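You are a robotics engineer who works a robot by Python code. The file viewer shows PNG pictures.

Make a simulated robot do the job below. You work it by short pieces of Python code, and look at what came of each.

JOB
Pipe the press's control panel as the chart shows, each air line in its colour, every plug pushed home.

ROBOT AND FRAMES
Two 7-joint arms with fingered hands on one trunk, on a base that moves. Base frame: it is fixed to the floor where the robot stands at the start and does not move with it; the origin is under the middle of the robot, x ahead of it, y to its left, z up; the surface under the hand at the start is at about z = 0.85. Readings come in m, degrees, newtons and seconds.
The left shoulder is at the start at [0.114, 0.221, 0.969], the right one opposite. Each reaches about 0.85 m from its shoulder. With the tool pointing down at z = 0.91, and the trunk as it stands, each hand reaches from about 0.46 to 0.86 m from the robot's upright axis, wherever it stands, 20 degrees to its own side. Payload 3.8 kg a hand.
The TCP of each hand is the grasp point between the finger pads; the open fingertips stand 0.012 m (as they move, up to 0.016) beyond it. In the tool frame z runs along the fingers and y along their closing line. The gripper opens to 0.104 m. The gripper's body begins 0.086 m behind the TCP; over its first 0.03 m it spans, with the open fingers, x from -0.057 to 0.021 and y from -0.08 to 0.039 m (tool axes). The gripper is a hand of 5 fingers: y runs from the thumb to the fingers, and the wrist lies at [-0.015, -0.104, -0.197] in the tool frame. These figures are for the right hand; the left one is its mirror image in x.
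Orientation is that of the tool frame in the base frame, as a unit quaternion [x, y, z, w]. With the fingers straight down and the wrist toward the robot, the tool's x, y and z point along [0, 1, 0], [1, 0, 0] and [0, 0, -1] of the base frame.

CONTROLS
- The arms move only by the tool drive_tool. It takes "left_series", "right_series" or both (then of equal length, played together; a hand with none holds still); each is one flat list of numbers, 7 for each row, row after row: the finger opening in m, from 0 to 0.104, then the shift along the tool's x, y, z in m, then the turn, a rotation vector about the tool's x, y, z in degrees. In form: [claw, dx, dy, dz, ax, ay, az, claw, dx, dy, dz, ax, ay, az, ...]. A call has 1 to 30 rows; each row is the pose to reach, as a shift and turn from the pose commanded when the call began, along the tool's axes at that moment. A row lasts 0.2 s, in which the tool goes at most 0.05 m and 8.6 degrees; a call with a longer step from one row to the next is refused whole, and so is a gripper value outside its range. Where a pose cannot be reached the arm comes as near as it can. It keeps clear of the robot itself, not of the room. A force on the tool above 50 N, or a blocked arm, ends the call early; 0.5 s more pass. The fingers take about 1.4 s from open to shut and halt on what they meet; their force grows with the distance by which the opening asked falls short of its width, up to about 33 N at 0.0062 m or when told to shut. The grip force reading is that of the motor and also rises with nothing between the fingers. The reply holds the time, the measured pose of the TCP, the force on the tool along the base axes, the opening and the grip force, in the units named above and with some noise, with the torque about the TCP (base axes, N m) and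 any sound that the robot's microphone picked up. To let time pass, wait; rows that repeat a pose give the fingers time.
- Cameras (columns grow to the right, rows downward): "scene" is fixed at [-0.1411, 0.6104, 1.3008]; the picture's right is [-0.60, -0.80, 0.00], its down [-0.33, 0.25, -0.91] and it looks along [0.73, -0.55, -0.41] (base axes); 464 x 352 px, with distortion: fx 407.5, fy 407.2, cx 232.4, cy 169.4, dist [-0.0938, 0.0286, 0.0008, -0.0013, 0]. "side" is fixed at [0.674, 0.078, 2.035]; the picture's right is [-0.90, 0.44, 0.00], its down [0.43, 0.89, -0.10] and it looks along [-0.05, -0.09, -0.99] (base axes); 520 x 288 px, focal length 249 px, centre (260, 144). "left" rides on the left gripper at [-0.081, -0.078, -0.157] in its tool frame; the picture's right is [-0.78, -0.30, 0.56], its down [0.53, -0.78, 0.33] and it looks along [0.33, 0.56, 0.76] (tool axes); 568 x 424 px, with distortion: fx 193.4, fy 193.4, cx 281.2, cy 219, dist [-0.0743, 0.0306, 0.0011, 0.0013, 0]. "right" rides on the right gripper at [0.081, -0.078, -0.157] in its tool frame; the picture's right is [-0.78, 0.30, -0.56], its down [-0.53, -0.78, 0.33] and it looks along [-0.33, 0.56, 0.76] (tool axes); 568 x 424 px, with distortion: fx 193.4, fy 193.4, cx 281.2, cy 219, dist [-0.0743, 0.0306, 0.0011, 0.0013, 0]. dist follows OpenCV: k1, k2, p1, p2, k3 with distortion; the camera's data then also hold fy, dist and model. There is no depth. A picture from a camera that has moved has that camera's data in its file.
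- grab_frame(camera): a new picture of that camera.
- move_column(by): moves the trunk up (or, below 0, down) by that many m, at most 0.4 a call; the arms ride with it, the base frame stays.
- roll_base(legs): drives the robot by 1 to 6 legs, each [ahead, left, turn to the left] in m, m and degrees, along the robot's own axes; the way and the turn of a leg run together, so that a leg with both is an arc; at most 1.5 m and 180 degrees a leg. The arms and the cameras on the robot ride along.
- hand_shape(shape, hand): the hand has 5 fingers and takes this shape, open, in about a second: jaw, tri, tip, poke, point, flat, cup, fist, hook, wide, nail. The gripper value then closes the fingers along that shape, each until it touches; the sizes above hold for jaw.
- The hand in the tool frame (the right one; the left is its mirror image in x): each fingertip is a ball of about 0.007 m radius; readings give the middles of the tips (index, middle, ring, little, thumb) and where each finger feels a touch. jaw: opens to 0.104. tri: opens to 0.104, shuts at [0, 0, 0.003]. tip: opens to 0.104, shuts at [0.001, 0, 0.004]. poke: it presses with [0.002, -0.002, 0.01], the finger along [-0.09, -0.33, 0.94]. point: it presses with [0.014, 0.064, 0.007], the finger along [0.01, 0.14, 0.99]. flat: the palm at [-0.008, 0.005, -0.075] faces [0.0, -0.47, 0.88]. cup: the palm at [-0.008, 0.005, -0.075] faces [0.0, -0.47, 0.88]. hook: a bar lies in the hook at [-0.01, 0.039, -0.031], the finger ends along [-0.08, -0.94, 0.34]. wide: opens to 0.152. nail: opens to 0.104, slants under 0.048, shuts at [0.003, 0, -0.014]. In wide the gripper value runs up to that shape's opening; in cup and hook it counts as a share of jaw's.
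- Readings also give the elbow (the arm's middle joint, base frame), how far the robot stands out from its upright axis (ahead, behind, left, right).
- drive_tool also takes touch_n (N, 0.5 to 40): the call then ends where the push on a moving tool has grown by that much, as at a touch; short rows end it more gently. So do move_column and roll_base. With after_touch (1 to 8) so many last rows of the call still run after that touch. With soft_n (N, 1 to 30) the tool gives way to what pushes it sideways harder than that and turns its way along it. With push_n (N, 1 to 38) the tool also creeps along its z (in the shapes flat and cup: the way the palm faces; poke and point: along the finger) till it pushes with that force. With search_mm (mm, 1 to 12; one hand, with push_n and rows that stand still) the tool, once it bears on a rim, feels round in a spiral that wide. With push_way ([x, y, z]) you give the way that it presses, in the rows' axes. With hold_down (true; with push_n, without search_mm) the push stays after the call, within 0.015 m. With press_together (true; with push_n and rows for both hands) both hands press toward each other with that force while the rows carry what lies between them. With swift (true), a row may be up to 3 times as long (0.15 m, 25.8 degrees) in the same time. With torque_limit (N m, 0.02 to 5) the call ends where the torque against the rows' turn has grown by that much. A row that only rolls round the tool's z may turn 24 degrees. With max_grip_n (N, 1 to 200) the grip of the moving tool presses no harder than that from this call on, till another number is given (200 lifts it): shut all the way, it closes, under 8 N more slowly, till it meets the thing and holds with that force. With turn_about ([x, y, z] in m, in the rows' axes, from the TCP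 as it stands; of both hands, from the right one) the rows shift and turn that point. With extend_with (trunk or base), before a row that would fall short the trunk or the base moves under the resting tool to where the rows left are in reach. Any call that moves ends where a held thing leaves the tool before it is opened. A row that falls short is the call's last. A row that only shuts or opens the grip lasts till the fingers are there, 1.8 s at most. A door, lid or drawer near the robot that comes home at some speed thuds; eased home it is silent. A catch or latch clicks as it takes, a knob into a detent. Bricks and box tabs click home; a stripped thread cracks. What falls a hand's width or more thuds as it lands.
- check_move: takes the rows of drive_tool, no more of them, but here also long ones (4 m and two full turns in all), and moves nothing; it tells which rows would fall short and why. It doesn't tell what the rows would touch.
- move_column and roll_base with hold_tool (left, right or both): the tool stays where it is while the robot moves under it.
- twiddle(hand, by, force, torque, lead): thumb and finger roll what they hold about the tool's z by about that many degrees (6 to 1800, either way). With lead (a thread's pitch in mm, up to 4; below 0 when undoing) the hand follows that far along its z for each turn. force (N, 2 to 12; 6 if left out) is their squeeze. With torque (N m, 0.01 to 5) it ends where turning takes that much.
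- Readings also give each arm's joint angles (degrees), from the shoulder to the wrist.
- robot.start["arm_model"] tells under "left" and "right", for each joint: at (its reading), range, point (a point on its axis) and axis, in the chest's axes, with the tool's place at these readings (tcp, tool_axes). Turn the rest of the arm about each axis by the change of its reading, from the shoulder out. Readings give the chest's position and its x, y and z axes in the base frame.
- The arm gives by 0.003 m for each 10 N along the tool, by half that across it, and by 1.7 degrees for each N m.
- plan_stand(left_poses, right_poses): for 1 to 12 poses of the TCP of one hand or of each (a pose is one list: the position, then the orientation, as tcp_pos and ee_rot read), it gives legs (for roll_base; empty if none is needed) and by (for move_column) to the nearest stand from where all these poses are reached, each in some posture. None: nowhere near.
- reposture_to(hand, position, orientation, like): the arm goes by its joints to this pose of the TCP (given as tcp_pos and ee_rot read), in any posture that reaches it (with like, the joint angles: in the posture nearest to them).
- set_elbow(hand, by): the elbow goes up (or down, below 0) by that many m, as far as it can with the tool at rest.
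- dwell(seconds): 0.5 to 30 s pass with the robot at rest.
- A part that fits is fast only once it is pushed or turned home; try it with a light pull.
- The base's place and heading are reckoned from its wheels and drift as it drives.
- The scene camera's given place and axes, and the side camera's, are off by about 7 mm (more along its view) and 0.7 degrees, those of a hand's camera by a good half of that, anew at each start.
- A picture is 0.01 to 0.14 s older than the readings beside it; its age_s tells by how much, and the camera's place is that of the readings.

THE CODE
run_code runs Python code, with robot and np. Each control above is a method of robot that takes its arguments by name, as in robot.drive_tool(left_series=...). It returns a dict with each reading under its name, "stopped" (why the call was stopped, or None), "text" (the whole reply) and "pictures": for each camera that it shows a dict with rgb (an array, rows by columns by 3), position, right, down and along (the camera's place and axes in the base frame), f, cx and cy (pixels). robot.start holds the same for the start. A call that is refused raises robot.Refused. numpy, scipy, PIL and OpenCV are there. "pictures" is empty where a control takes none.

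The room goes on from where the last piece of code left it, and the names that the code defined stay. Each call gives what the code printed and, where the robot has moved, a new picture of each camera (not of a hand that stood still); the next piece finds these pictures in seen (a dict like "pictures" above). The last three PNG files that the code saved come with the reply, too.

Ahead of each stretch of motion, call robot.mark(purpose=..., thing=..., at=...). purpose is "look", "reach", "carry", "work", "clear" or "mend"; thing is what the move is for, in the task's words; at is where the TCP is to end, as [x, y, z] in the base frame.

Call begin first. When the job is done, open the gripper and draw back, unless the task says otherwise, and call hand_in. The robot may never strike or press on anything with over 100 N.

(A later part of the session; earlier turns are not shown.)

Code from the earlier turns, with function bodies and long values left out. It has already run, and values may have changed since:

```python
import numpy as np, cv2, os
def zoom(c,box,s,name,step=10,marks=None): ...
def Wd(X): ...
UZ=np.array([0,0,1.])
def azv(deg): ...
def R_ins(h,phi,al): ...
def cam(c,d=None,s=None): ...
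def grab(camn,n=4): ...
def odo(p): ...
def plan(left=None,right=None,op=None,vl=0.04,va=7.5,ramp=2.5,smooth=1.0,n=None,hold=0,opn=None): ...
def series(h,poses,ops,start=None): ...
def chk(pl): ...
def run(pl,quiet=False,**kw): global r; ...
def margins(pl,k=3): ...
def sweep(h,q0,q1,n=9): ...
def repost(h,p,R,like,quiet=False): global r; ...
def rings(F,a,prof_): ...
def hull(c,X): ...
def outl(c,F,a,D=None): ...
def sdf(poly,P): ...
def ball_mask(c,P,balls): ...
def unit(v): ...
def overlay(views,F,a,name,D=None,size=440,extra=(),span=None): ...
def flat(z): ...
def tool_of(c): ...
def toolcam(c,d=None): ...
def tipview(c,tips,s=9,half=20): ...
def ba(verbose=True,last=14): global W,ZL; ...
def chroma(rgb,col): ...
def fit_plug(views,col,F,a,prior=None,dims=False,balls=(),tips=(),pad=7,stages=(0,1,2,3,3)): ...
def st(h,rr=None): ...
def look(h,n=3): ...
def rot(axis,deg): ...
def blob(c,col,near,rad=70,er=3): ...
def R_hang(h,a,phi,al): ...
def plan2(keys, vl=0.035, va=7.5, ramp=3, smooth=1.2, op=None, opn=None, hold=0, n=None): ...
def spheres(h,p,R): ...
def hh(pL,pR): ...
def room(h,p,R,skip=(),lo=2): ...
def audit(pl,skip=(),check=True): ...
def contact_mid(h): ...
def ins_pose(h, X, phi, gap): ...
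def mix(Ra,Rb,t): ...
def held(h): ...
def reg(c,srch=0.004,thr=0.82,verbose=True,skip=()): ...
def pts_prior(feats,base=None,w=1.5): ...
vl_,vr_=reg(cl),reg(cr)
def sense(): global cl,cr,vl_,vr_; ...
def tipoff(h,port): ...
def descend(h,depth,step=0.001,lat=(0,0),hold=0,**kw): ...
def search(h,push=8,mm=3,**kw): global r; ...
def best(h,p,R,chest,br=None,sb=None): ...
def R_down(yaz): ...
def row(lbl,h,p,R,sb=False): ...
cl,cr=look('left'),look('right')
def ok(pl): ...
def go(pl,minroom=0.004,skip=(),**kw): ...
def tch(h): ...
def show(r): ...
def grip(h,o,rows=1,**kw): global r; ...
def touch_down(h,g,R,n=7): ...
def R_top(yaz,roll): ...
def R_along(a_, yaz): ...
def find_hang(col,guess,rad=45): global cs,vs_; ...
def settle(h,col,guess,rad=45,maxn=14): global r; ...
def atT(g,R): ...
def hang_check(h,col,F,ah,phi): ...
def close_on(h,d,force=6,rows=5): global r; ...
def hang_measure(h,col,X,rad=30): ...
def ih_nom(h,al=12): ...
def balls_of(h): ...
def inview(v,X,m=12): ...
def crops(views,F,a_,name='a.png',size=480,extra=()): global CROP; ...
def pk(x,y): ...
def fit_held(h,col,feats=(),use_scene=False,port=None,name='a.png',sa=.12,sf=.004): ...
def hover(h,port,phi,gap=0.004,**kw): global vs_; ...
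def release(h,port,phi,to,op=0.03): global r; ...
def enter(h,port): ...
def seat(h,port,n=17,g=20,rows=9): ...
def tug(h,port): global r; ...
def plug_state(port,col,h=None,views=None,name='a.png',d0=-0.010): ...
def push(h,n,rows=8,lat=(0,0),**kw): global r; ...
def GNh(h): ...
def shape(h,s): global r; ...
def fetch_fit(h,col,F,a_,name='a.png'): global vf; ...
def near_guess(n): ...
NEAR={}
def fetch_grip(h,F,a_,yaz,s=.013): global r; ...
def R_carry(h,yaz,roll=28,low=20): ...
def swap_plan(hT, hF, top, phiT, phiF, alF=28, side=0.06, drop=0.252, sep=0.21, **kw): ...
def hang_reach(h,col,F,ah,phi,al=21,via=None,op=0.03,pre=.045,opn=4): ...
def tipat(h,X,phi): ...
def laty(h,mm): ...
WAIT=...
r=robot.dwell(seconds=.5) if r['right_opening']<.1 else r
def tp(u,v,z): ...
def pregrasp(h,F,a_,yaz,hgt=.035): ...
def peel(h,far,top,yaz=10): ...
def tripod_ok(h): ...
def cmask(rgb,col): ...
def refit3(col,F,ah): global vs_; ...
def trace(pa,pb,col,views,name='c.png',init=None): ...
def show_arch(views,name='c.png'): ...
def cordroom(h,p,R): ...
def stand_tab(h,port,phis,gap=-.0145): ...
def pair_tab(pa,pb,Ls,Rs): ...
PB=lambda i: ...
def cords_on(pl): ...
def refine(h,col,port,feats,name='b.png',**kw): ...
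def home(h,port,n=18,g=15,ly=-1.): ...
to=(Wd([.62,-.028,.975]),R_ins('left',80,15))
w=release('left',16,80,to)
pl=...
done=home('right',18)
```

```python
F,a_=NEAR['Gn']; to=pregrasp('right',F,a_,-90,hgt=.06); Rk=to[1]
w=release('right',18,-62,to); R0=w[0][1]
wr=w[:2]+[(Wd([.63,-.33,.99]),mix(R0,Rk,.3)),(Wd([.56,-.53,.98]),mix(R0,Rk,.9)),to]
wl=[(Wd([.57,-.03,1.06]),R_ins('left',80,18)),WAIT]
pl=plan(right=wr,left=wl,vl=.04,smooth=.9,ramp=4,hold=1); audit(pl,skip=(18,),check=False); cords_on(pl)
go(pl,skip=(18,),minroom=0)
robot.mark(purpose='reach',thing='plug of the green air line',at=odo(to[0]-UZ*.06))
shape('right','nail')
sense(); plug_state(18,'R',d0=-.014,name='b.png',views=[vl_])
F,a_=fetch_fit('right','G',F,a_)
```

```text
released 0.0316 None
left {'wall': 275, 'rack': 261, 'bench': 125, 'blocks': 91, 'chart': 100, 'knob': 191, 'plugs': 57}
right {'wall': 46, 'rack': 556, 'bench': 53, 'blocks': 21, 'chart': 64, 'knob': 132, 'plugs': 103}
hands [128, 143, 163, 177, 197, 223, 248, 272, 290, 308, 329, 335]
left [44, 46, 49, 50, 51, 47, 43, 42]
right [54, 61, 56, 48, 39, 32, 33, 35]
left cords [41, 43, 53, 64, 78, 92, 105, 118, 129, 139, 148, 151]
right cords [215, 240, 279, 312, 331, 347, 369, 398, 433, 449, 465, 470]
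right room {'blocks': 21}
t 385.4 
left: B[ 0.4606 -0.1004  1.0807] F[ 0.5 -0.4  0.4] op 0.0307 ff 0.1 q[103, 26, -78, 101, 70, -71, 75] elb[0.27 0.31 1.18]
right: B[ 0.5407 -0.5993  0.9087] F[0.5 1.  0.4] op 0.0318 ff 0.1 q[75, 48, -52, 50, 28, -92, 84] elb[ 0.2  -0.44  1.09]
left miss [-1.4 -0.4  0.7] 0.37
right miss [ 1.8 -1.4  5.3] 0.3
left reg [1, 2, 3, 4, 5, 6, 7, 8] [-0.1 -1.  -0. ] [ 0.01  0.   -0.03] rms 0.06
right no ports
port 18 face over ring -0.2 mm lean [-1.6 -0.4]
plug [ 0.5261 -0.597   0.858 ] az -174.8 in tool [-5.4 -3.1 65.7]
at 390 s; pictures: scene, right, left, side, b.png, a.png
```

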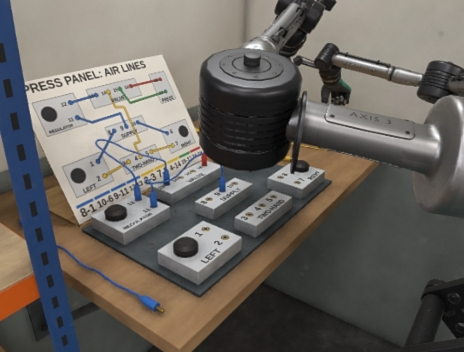

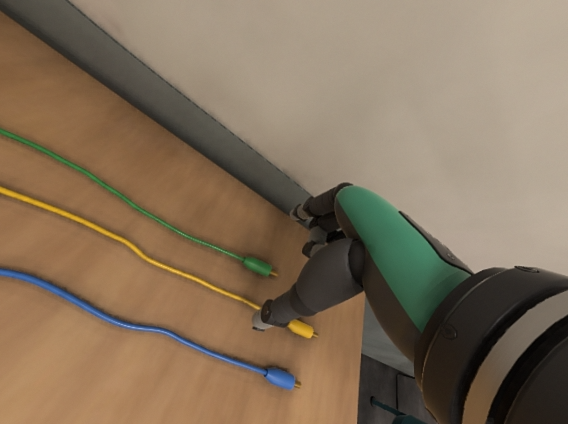

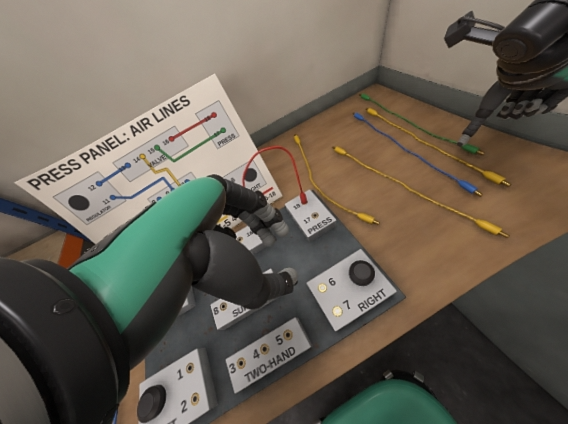

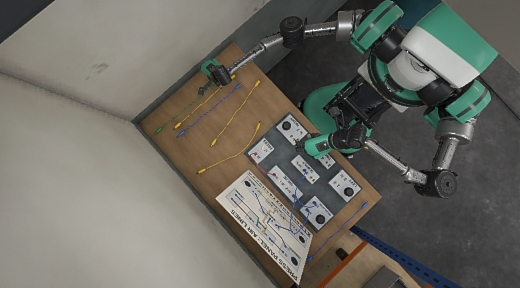

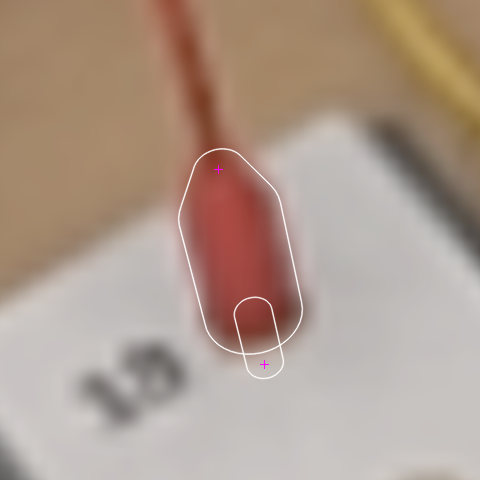

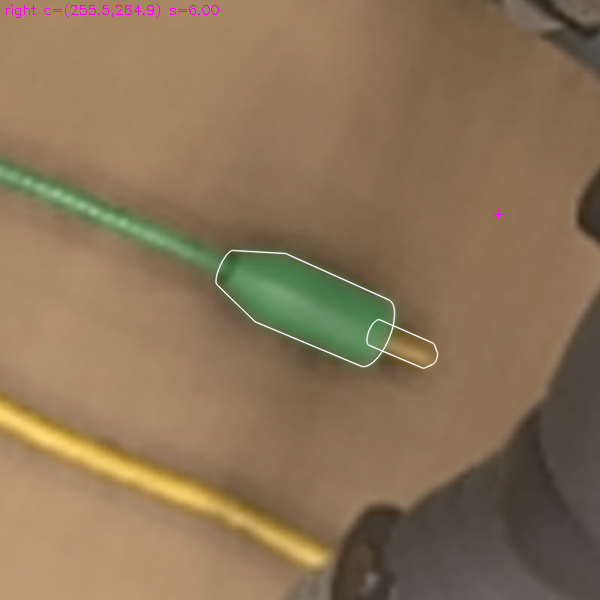

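```python
def fetch(h,F,a_,yaz):
    pg=pregrasp(h,F,a_,yaz,hgt=.028); p,R=st(h); n=6
    ps=[(p+(pg[0]-p)*t,mix(R,pg[1],min(1,t*1.5))) for t in (.1,.25,.42,.6,.8,1)]
    run(({h:ps},{h:[.075,.05,.03,.024,.024,.024]}),quiet=True); print('op',r[h+'_opening'])
    return fetch_grip(h,F,a_,yaz)
got=fetch('right',F,a_,-90); print(got)
p,R=st('right'); Rt=R_carry('right',10)
wp=[(Wd([.56,-.597,.98]),mix(R,Rt,.08)),(Wd([.615,-.60,1.12]),mix(R,Rt,.35)),(Wd([.645,-.59,1.255]),mix(R,Rt,.65)),(Wd([.58,-.46,1.335]),mix(R,Rt,.85)),(Wd([.47,-.29,1.36]),Rt)]
pl=plan(right=wp,vl=.03,ramp=6); audit(pl)
```

```text
op 0.0274
touch [-1.2 -1.5 -0.7] [ 0.6 -0.7  2.1]
t 399.1 
left: B[ 0.4631 -0.103   1.0797] F[ 0.2 -0.4 -0.5] op 0.0307 ff 0.0 q[103, 26, -78, 101, 70, -71, 75] elb[0.28 0.3  1.18]
right: B[ 0.5382 -0.5959  0.8435] F[-0.  -0.7  4.1] op 0.0098 ff 5.4 q[69, 50, -55, 52, 32, -83, 84] elb[ 0.19 -0.45  1.06] touch [[5.1, 10.0, -11.1], None, None, None, [2.7, -8.3, -14.9]]
t 400.7 
left: B[ 0.4635 -0.103   1.0796] F[-0.4 -0.4  1.1] op 0.0307 ff 0.1 q[103, 26, -78, 101, 70, -71, 75] elb[0.28 0.3  1.18]
right: B[ 0.5383 -0.5951  0.8771] F[-0.  -0.1  0. ] op 0.009 ff 4.9 q[71, 51, -54, 54, 32, -87, 82] elb[ 0.19 -0.45  1.08] touch [[3.9, 6.4, -12.6], None, None, None, [3.3, -8.1, -14.2]]
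True
right {'wall': 44, 'rack': 561, 'bench': 27, 'blocks': 279, 'chart': 344, 'knob': 282, 'plugs': 300}
hands [331, 330, 329, 333, 334, 333, 336, 341, 321, 280, 242, 206, 171, 148, 141, 141]
right [37, 35, 36, 42, 42, 40, 43, 38, 33, 28, 28]
rows 32 ['every row is in reach']
at 401 s; pictures: scene, right, side
```

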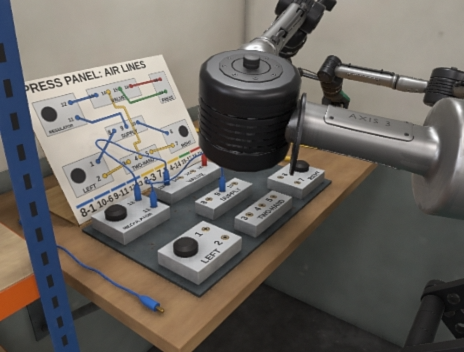

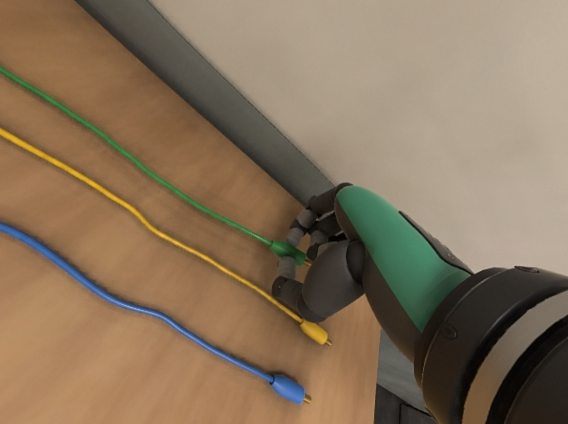

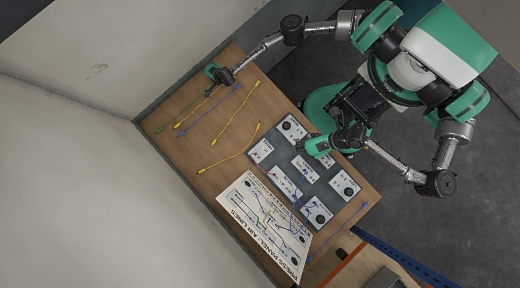

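```python
wp[1]=(Wd([.615,-.612,1.12]),wp[1][1]); wp[2]=(Wd([.645,-.61,1.26]),wp[2][1])
pl=plan(right=wp,vl=.03,ramp=6)
robot.mark(purpose='carry',thing='green air line for 15-17',at=odo(wp[-1][0]))
go(pl,minroom=.012)
F,ah=hang_measure('left','G',Wd([.47,-.23,1.03]),rad=45)
```

```text
right room {'bench': 27}
t 408.1 
left: B[ 0.4637 -0.1029  1.0794] F[-0.2 -0.  -0.6] op 0.0307 ff 0.1 q[103, 26, -78, 101, 70, -71, 75] elb[0.27 0.3  1.19]
right: B[ 0.4729 -0.2893  1.3584] F[-0.5 -0.  -0.6] op 0.007 ff 5.2 q[110, 50, -44, 103, 53, -100, 21] elb[ 0.2  -0.45  1.22] touch [[1.5, 5.2, -8.4], None, None, None, [1.9, -8.0, -10.8]]
right miss [ 2.9  0.7 -1.6] 0.52
settled after 4 [377.7 195.1] t 411.9
left reg [1, 2, 3, 4, 5, 6, 7, 8] [ 2.  -1.2  0.4] [ 0.03 -0.02 -0.05] rms 0.07
right reg [17] [ 0.4 -0.7  0.2] [ 0.    0.04 -0.01] rms 0.02
blob [ 0.4845 -0.2447  1.0256] score 2.8
face [ 0.4875 -0.2485  1.005 ] [ 0.0577 -0.0709 -0.9958]
at 412 s; pictures: scene, right, side, b.png
```

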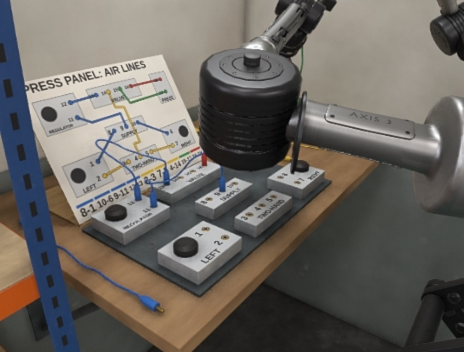

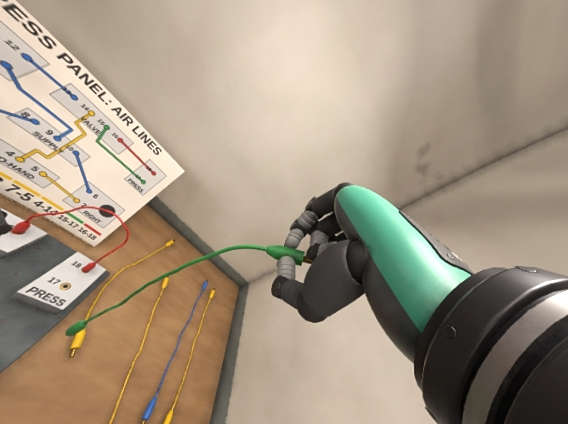

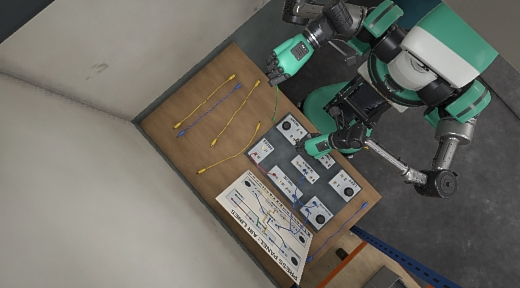

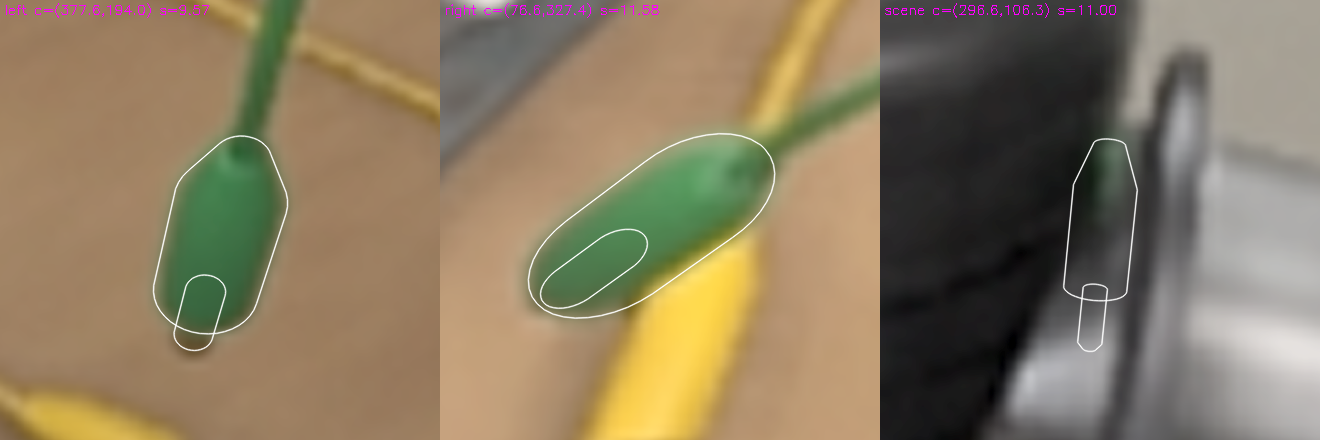

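```python
zoom(cr,(245,205,335,300),7,'c.png'); print(np.array(r['right_fingertips'])*1e3, tch('right'), r['right_opening'])
ah=unit(ah*.6-UZ*.4)
F2,a2,d=hang_reach('left','G',F,ah,80)
```

```text
[[  3.    9.5 -13.2]
 [ -8.1  -3.3 -56.6]
 [-25.   -4.8 -63.7]
 [-36.8  -6.8 -69.3]
 [  2.8 -13.8 -14.8]] [[0.4, 5.6, -9.4], None, None, None, [2.1, -7.5, -11.7]] 0.007
t 414.2 
left: B[ 0.4845 -0.2467  1.0253] F[-0.3  0.1 -0.3] op 0.0307 ff 0.0 q[99, 0, -84, 78, 59, -62, 80] elb[0.29 0.17 1.16]
right: B[ 0.4739 -0.2897  1.3563] F[ 0.3 -0.1  0.1] op 0.0069 ff 4.9 q[110, 50, -45, 103, 53, -99, 22] elb[ 0.2  -0.45  1.22] touch [[-0.3, 4.3, -9.6], None, None, None, [2.3, -8.0, -10.8]]
left miss [-1.5 -0.5  0.1] 0.39
left reg [6, 7, 10] [ 1.9 -0.9  0.8] [ 0.03 -0.02  0.01] rms 0.08
right no ports
plug vs pinch: out 1.0 y -5.0 up -0.3 moved [-4.6 -0.1 -0. ]
at 414 s; pictures: scene, left, side, c.png, a.png
```

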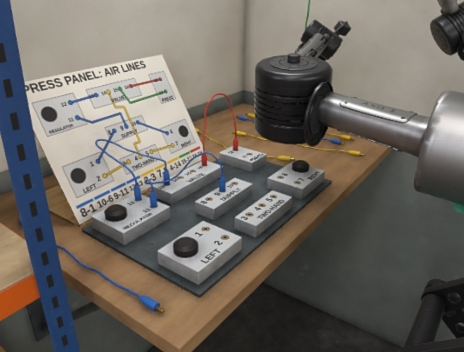

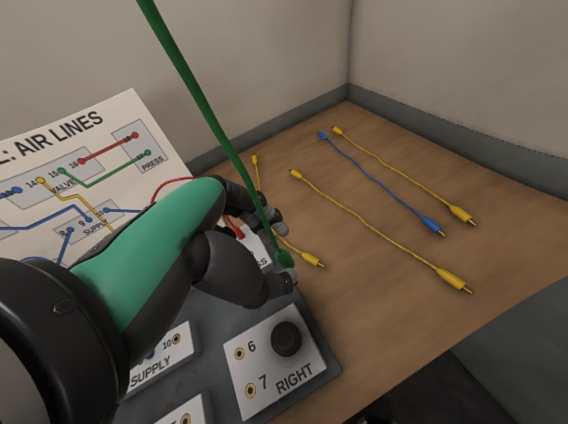

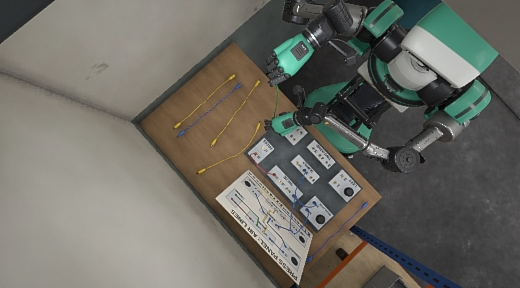

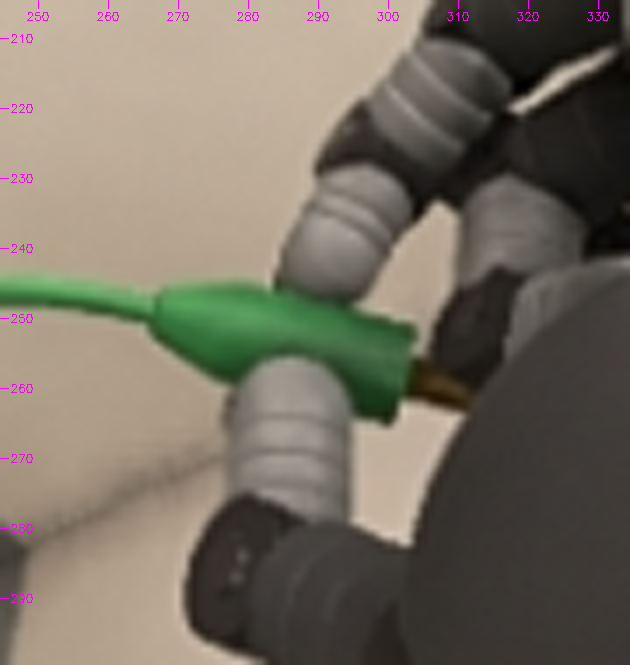

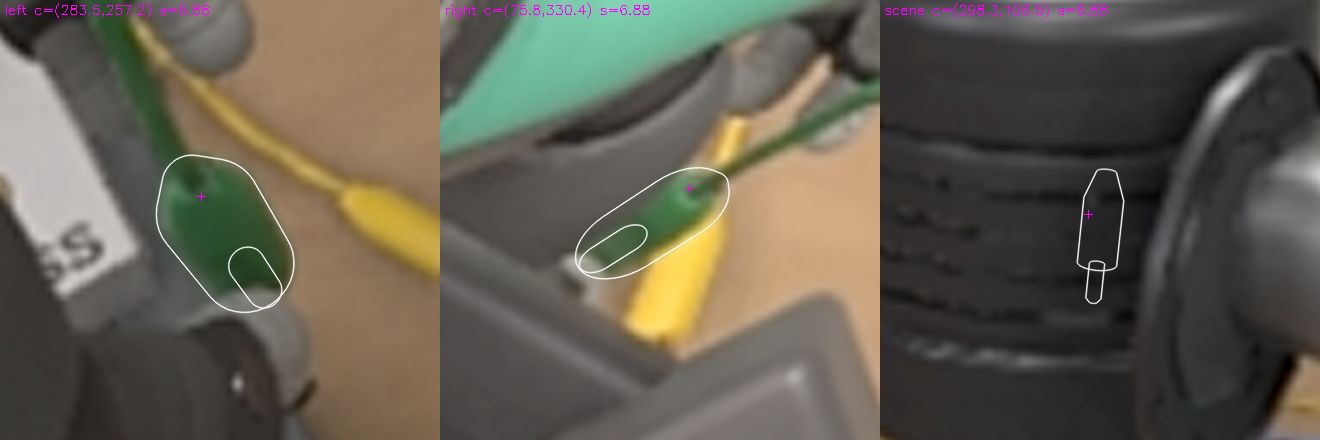

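```python
close_on('left',d)
ih_nom('left'); sense(); vs_=cam(grab('scene',4)); fit_held('left','G')
if tripod_ok('left'):
    pl,e=swap_plan('left','right',[.48,-.145,1.31],80,-85,side=.055,drop=.258)
    robot.mark(purpose='carry',thing='green air line for 15-17',at=odo(e)); go(pl)
    sense(); zoom(cl,(235,200,325,290),7,'c.png')
```

```text
t 417.2 
left: B[ 0.4815 -0.2439  1.0244] F[-0.  -0.1 -0.6] op 0.0056 ff 5.9 q[99, 1, -84, 79, 58, -63, 81] elb[0.29 0.18 1.16] touch [[-6.1, 4.6, 2.4], [4.7, 5.6, 6.6], None, None, [0.1, -7.0, 3.5]]
right: B[ 0.4737 -0.2889  1.356 ] F[0.5 0.4 0. ] op 0.0069 ff 5.3 q[110, 50, -45, 103, 53, -99, 22] elb[ 0.2  -0.45  1.22] touch [[-0.6, 4.4, -9.4], None, None, None, [1.0, -8.5, -11.9]]
tips [[-9.9, 8.9, 3.8], [7.7, 8.6, 3.0], [-0.4, -12.3, 3.0]]
left reg [5, 6, 7, 10] [ 1.5 -0.6  0.4] [ 0.01 -0.05 -0.05] rms 0.2
right no ports
left grip pt [0.5 2.7 4.1] dir in tool [ 0.265 -0.004  0.964] world [ 0.018 -0.139 -0.99 ] tip-port  []
t 420.9 
left: B[ 0.4808 -0.145   1.3113] F[-0.3  0.2 -1.1] op 0.0064 ff 5.5 q[126, 2, -66, 56, 84, -87, 56] elb[0.25 0.18 1.3 ] touch [[-5.8, 5.2, 3.2], [4.6, 4.4, 4.8], None, None, [0.2, -4.9, 2.9]]
right: B[ 0.472  -0.196   1.0369] F[ 0.1 -0.8  0.6] op 0.0069 ff 4.4 q[64, 65, -41, 114, 79, -67, 48] elb[ 0.13 -0.5   1.09] touch [[1.0, 5.3, -9.0], None, None, None, [1.4, -8.6, -9.6]]
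left miss [ 0.8 -0.   1.3] 0.17
right miss [ 1.4 -1.3 -1.1] 0.5
left reg [6] [ 1.6 -0.8  0.1] [ 0.06 -0.   -0.01] rms 0.05
right reg [1, 2, 3, 4, 5, 6, 7, 10] [0.2 0.  0.1] [ 0.01 -0.02 -0.12] rms 0.08
at 421 s; pictures: scene, right, left, side, a.png, c.png
```

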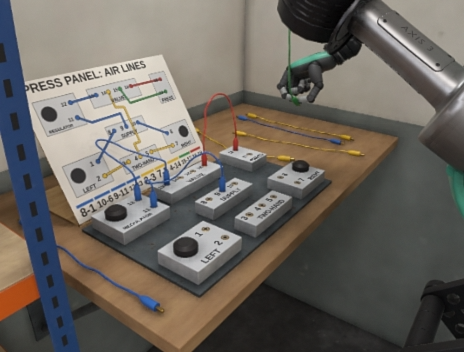

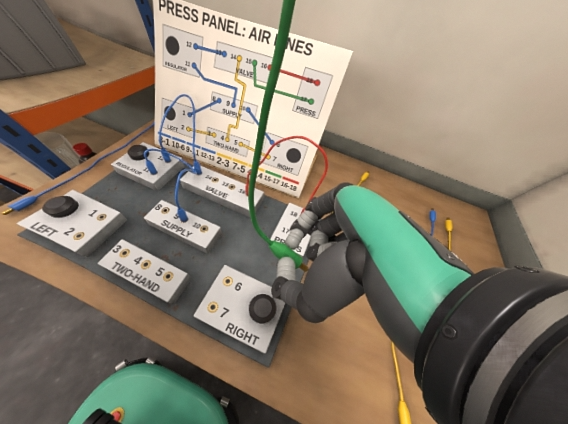

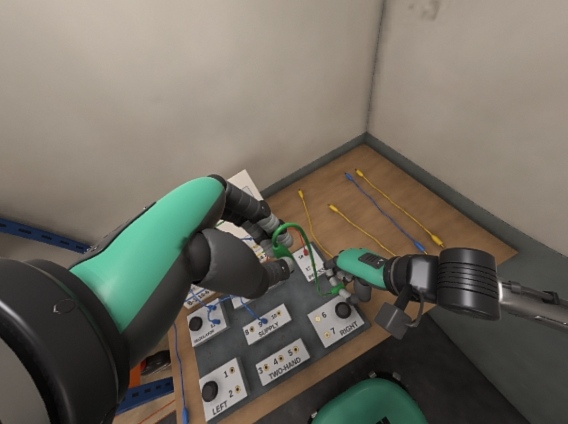

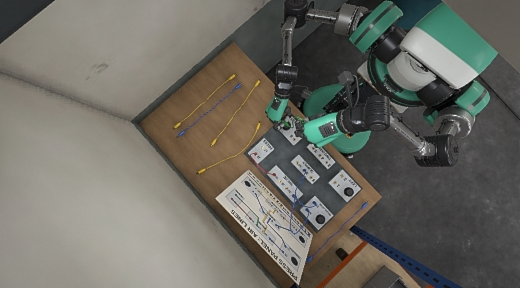

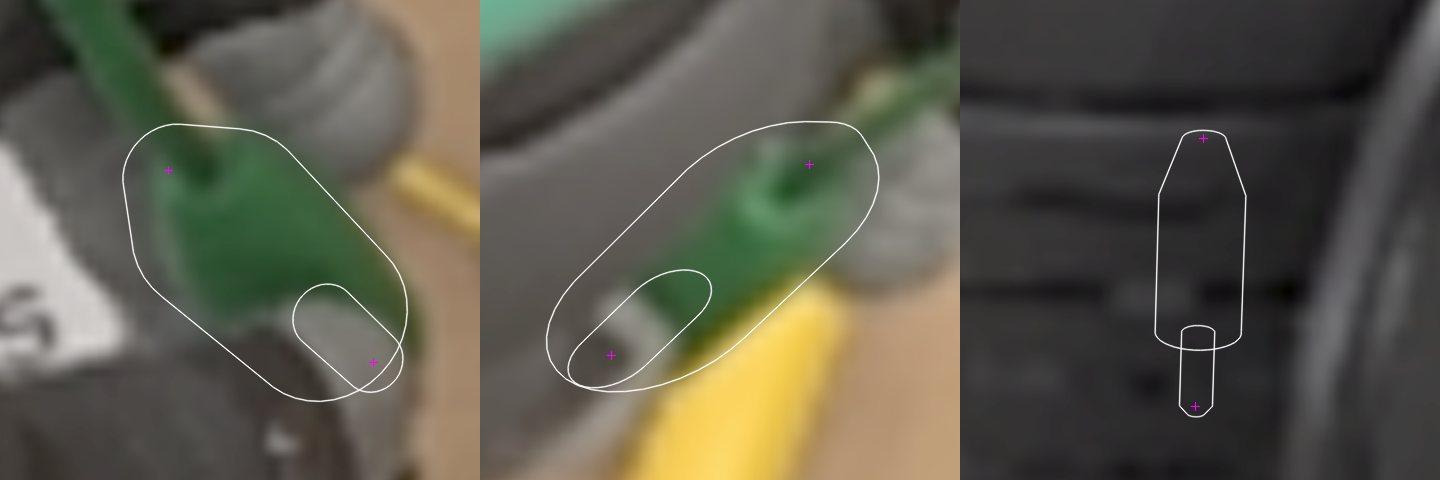

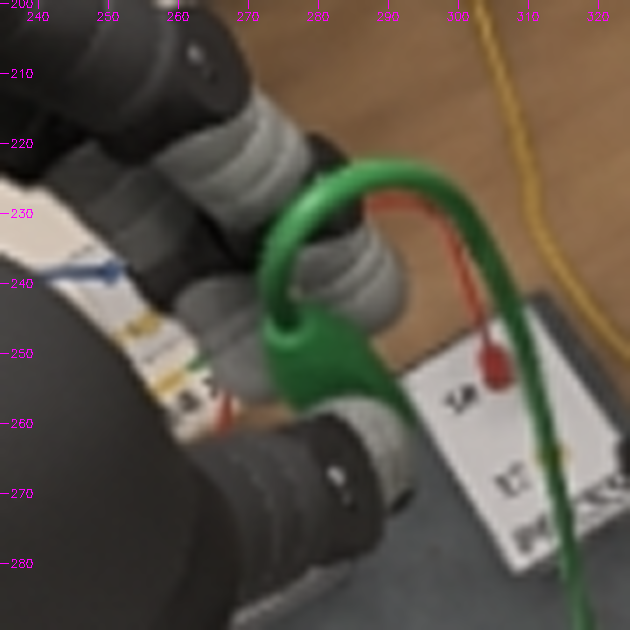

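```python
robot.mark(purpose='reach',thing='second plug of the green air line',at=odo(Wd([.485,-.178,1.04])))
shape('right','tri'); show(r)
F,ah=hang_measure('right','G',Wd([.487,-.18,1.04]),rad=30)
F,ah=refit3('G',F,ah)
```

```text
t 421.8 
left: B[ 0.4799 -0.1441  1.3115] F[ 0.6 -0.2 -0.6] op 0.0064 ff 6.3 q[126, 2, -66, 56, 84, -87, 56] elb[0.25 0.18 1.3 ] touch [[-6.4, 5.5, 2.9], [4.8, 4.9, 5.6], None, None, [-0.3, -5.5, 2.6]]
right: B[ 0.4713 -0.1975  1.0389] F[-1.1  0.  -0.8] op 0.0916 ff 0.0 q[64, 65, -41, 114, 79, -67, 48] elb[ 0.13 -0.5   1.09]
settled after 4 [277.1 238. ] t 426.3
left reg [6] [ 1.7 -0.8  0.1] [ 0.06 -0.   -0.01] rms 0.05
right reg [1, 2, 3, 4, 5, 6, 7] [0.2 0.  0.1] [ 0.01 -0.03 -0.13] rms 0.09
blob [ 0.4838 -0.1862  1.0422] score 2.0
face [ 0.4872 -0.1874  1.0209] [ 0.0475 -0.0927 -0.9946]
face [ 0.4853 -0.1877  1.0255] [ 0.0768 -0.087  -0.9932]
at 433 s; pictures: scene, right, side, b.png
```

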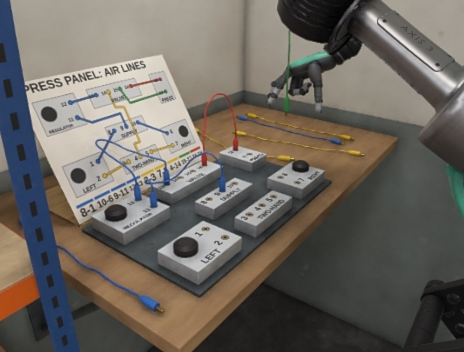

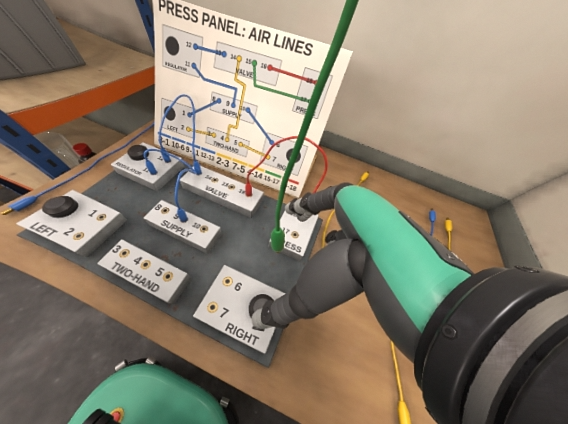

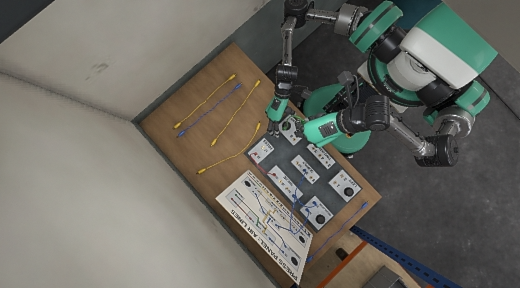

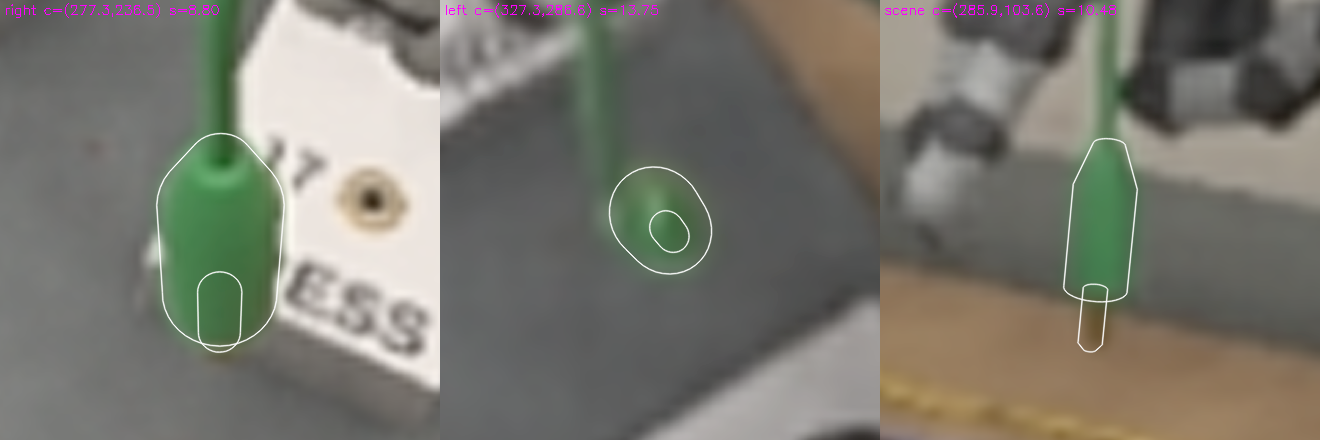

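```python
ARV=[vr_,vs_,cam(grab('side',4))]
ah=unit(ah*.6-UZ*.4)
F2,a2,d=hang_reach('right','G',F,ah,-85,pre=.008,opn=5)
if np.linalg.norm(d)<.0045:
    close_on('right',d)
    ih_nom('right',12); sense(); vs_=cam(grab('scene',4)); fit_held('right','G',use_scene=True,name='b.png')
    ih_nom('left',10)
    trace(16,18,'R',ARV); show_arch(ARV)
    stand_tab('left',15,(60,75,90,105,120)); stand_tab('right',17,(-60,-75,-90,-105,-120,-135)); pair_tab(15,17,(60,75,90,105),(-60,-75,-90,-105,-120,-135))
```

```text
t 439.5 
left: B[ 0.48   -0.1442  1.3116] F[ 0.1 -0.1 -1.2] op 0.0058 ff 4.3 q[126, 2, -66, 56, 84, -87, 56] elb[0.25 0.18 1.3 ] touch [[-5.8, 5.2, 2.8], [4.8, 5.1, 5.4], None, None, [0.7, -5.7, 3.1]]
right: B[ 0.483  -0.1888  1.0457] F[-0.3  0.1  0.6] op 0.0315 ff 0.0 q[70, 59, -45, 114, 69, -75, 48] elb[ 0.17 -0.48  1.09]
right miss [-0.5 -0.8 -0.1] 0.21
left reg [6] [ 1.7 -0.8  0.1] [ 0.06  0.   -0.01] rms 0.06
right reg [1, 2, 3, 4, 5, 6, 7, 8, 10] [-0.3 -1.8 -0.7] [-0.01 -0.   -0.05] rms 0.05
plug vs pinch: out 1.3 y 0.2 up 0.0 moved [-0.3  0.1 -0. ]
t 441.8 
left: B[ 0.48   -0.1441  1.3115] F[-0.9  0.7 -0.9] op 0.0058 ff 3.9 q[126, 2, -66, 56, 84, -87, 56] elb[0.25 0.18 1.3 ] touch [[-6.0, 5.1, 2.8], [5.1, 4.7, 5.4], None, None, [1.2, -5.6, 3.4]]
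right: B[ 0.4829 -0.1887  1.0457] F[-0.3  0.8  0.2] op 0.0044 ff 3.1 q[70, 59, -45, 114, 69, -75, 48] elb[ 0.17 -0.48  1.09] touch [[7.3, 4.7, 4.2], None, None, None, [1.8, -7.8, 3.8]]
tips [[8.6, 10.1, 5.1], [-8.5, 5.2, 2.8], [-0.3, -13.3, 3.3]]
left reg [6] [ 1.7 -0.8  0.1] [ 0.06 -0.   -0.01] rms 0.05
right reg [1, 2, 3, 4, 5, 6, 7, 8, 10] [-0.3 -1.8 -0.7] [-0.01 -0.   -0.05] rms 0.05
right grip pt [ 1.5 -0.8  4.6] dir in tool [-0.289 -0.022  0.957] world [ 0.02   0.018 -1.   ] tip-port  []
16 18 cost 84.7 [[0.636, -0.072, 0.92], [0.642, -0.083, 0.969], [0.658, -0.109, 1.012], [0.658, -0.151, 1.042], [0.651, -0.196, 1.023], [0.641, -0.199, 0.973], [0.634, -0.198, 0.92]]
left 15 60 {'blocks': 22, 'chart': 48, 'plugs': 25} cord 17 joint 35 [ 94.  13. -91.  49.  94. -48.   7.]
left 15 75 {'blocks': 22, 'plugs': 28} cord 18 joint 37 [ 93.  15. -90.  58.  74. -50.  36.]
left 15 90 {'blocks': 22, 'plugs': 31} cord 23 joint 36 [ 91.  14. -88.  62.  59. -57.  59.]
left 15 105 {'blocks': 22, 'plugs': 26} cord 23 joint 33 [ 92.  11. -89.  61.  52. -65.  77.]
left 15 120 {'blocks': 22, 'plugs': 24} cord 17 joint 28 [ 92.   5. -89.  56.  49. -74.  91.]
right 17 -60 {'blocks': 21, 'plugs': 1} cord -4 joint 61 [ 85.  45. -80.  71. 102. -51.  -7.]
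right 17 -75 {'blocks': 21, 'plugs': 5} cord 0 joint 62 [ 84.  49. -79.  81.  84. -47.  21.]
right 17 -90 {'blocks': 21, 'plugs': 9} cord 3 joint 44 [ 100.   51. -102.   89.   73.  -41.   54.]
right 17 -105 {'blocks': 21, 'plugs': 12} cord 10 joint 44 [  99.   50. -101.   93.   57.  -50.   79.]
right 17 -120 {'blocks': 21, 'plugs': 17} cord 19 joint 44 [ 97.  46. -98.  95.  49. -63.  97.]
right 17 -135 {'blocks': 21, 'plugs': 23} cord 26 joint 40 [  99.   41. -101.   93.   48.  -74.  113.]
60 [132, 116, 91, 67, 46, 33]
75 [115, 91, 66, 41, 19, 6]
90 [94, 72, 48, 23, -1, -19]
105 [83, 63, 42, 19, -5, -29]
at 442 s; pictures: scene, right, side, a.png, b.png, c.png
```

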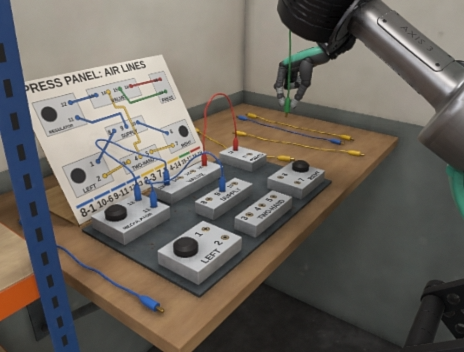

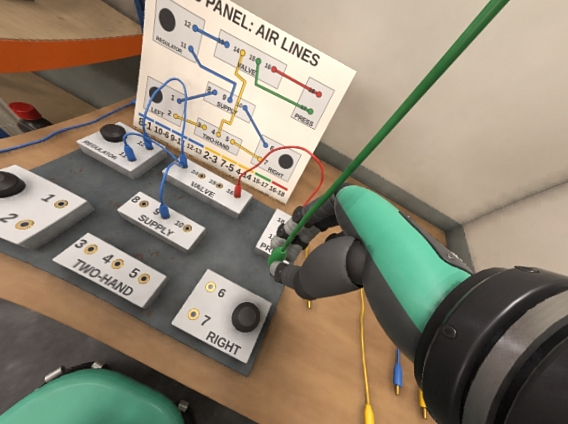

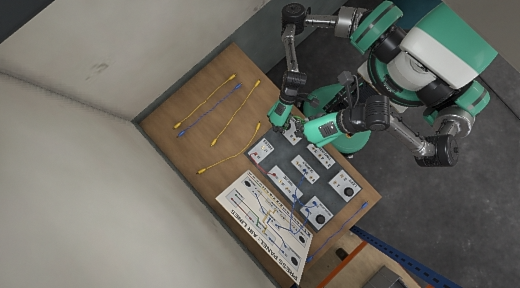

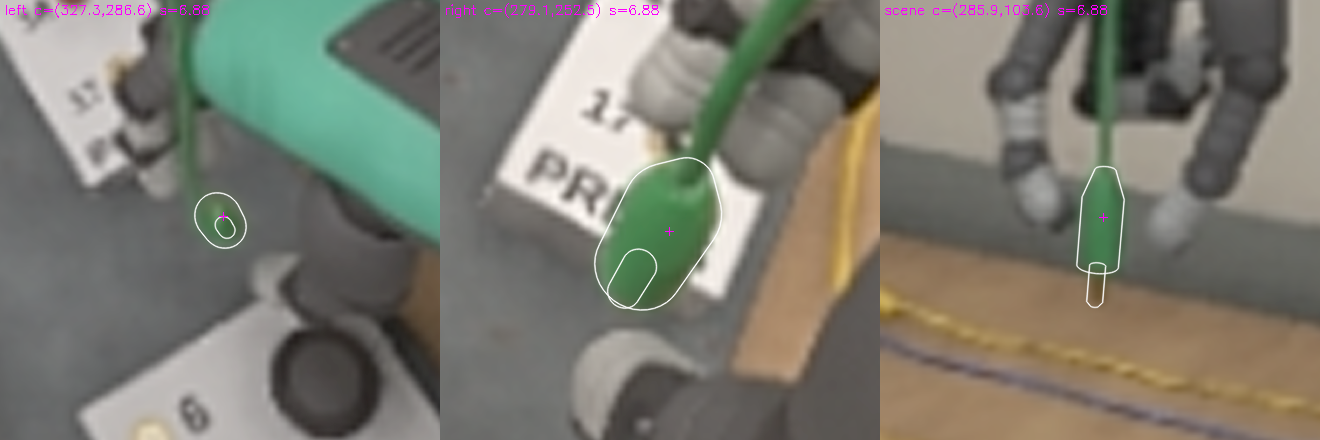

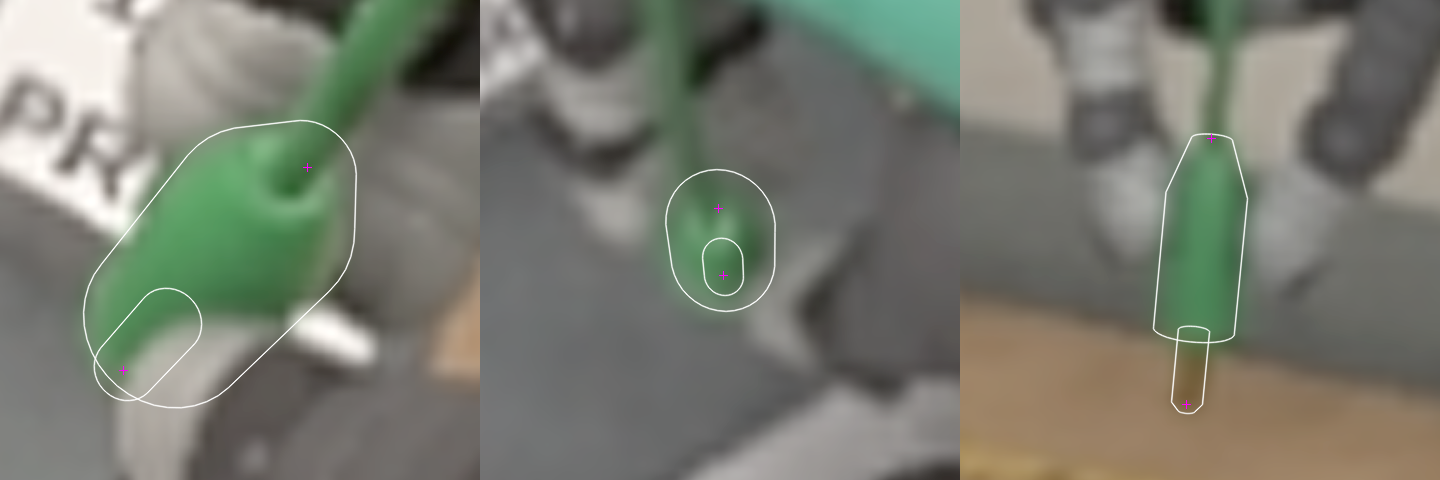

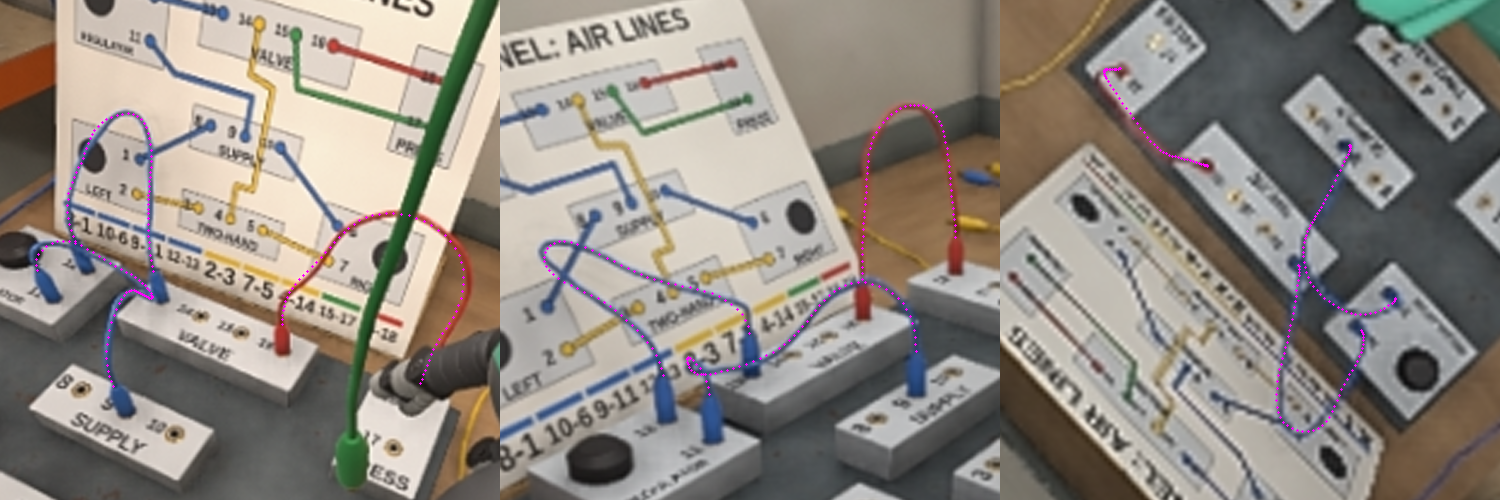

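```python
p,R=st('right'); robot.mark(purpose='mend',thing='grip on the second green plug',at=odo(p-azv(-85)*.004))
dd=-azv(-85)*.004
run(({'right':[(p,R),(p+dd*.3,R),(p+dd*.8,R),(p+dd,R),(p+dd,R)]},{'right':[.022]*5}),quiet=True)
F3,a3,d=hang_check('right','G',F2,ah,-85)
```

```text
left reg [6] [ 1.7 -0.8  0.1] [ 0.06 -0.   -0.01] rms 0.05
right reg [1, 2, 3, 4, 5, 6, 7, 8, 10] [-0.5 -0.6 -0.3] [ 0.01 -0.02 -0.11] rms 0.04
plug vs pinch: out 0.1 y -1.6 up 0.9 moved [-1.4  2.4 -0. ]
at 444 s; pictures: scene, right, side, a.png
```

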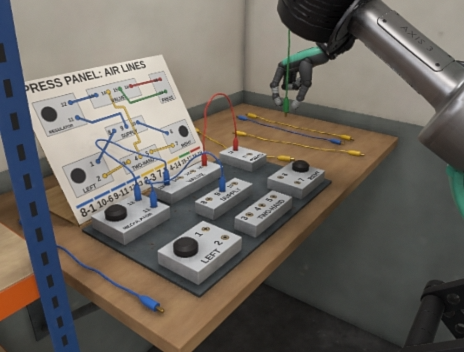

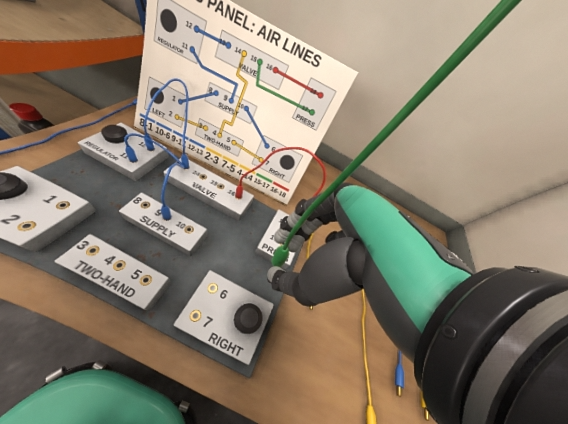

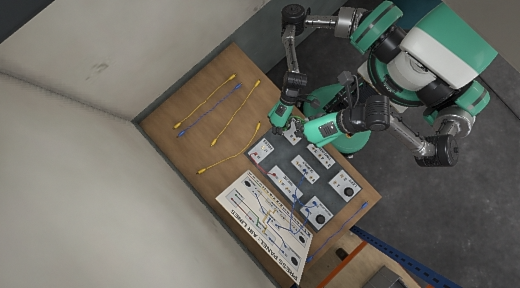

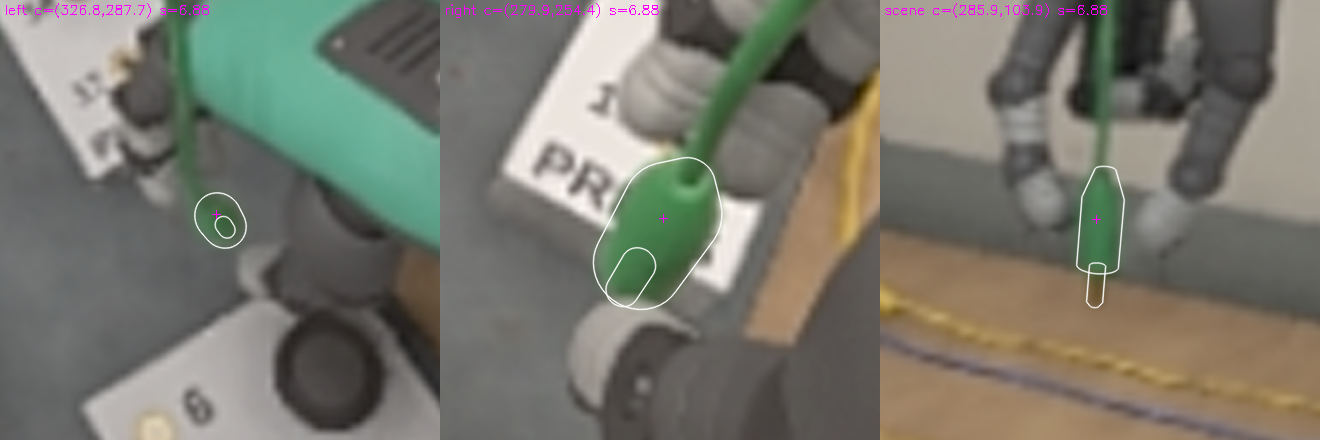

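```python
close_on('right',d-azv(-85)*.001,rows=6)
ih_nom('right',12); sense(); vs_=cam(grab('scene',4)); fit_held('right','G',use_scene=True,name='b.png')
```

```text
t 446.1 
left: B[ 0.48   -0.1441  1.3115] F[-0.6  0.1 -0.9] op 0.0058 ff 4.3 q[126, 2, -66, 56, 84, -87, 56] elb[0.25 0.18 1.3 ] touch [[-6.2, 5.4, 2.5], [5.1, 5.6, 5.2], None, None, [0.6, -6.1, 2.5]]
right: B[ 0.4816 -0.1837  1.0457] F[-0.4  0.2  1. ] op 0.0068 ff 6.5 q[71, 58, -45, 115, 69, -76, 49] elb[ 0.17 -0.48  1.09] touch [[6.2, 6.4, 2.4], [-5.2, 6.3, 5.8], None, None, [0.0, -5.9, 3.3]]
tips [[9.1, 9.9, 4.4], [-9.4, 9.8, 4.6], [-0.3, -10.8, 2.7]]
left reg [6] [ 1.7 -0.8  0.1] [ 0.06  0.   -0.01] rms 0.06
right reg [1, 2, 3, 4, 5, 6, 7, 10] [-0.7 -0.6 -0.3] [-0.01 -0.03 -0.07] rms 0.06
right grip pt [-1.1  0.5  4.3] dir in tool [-0.276 -0.041  0.96 ] world [-0.     0.029 -1.   ] tip-port  []
at 446 s; pictures: scene, right, side, b.png
```

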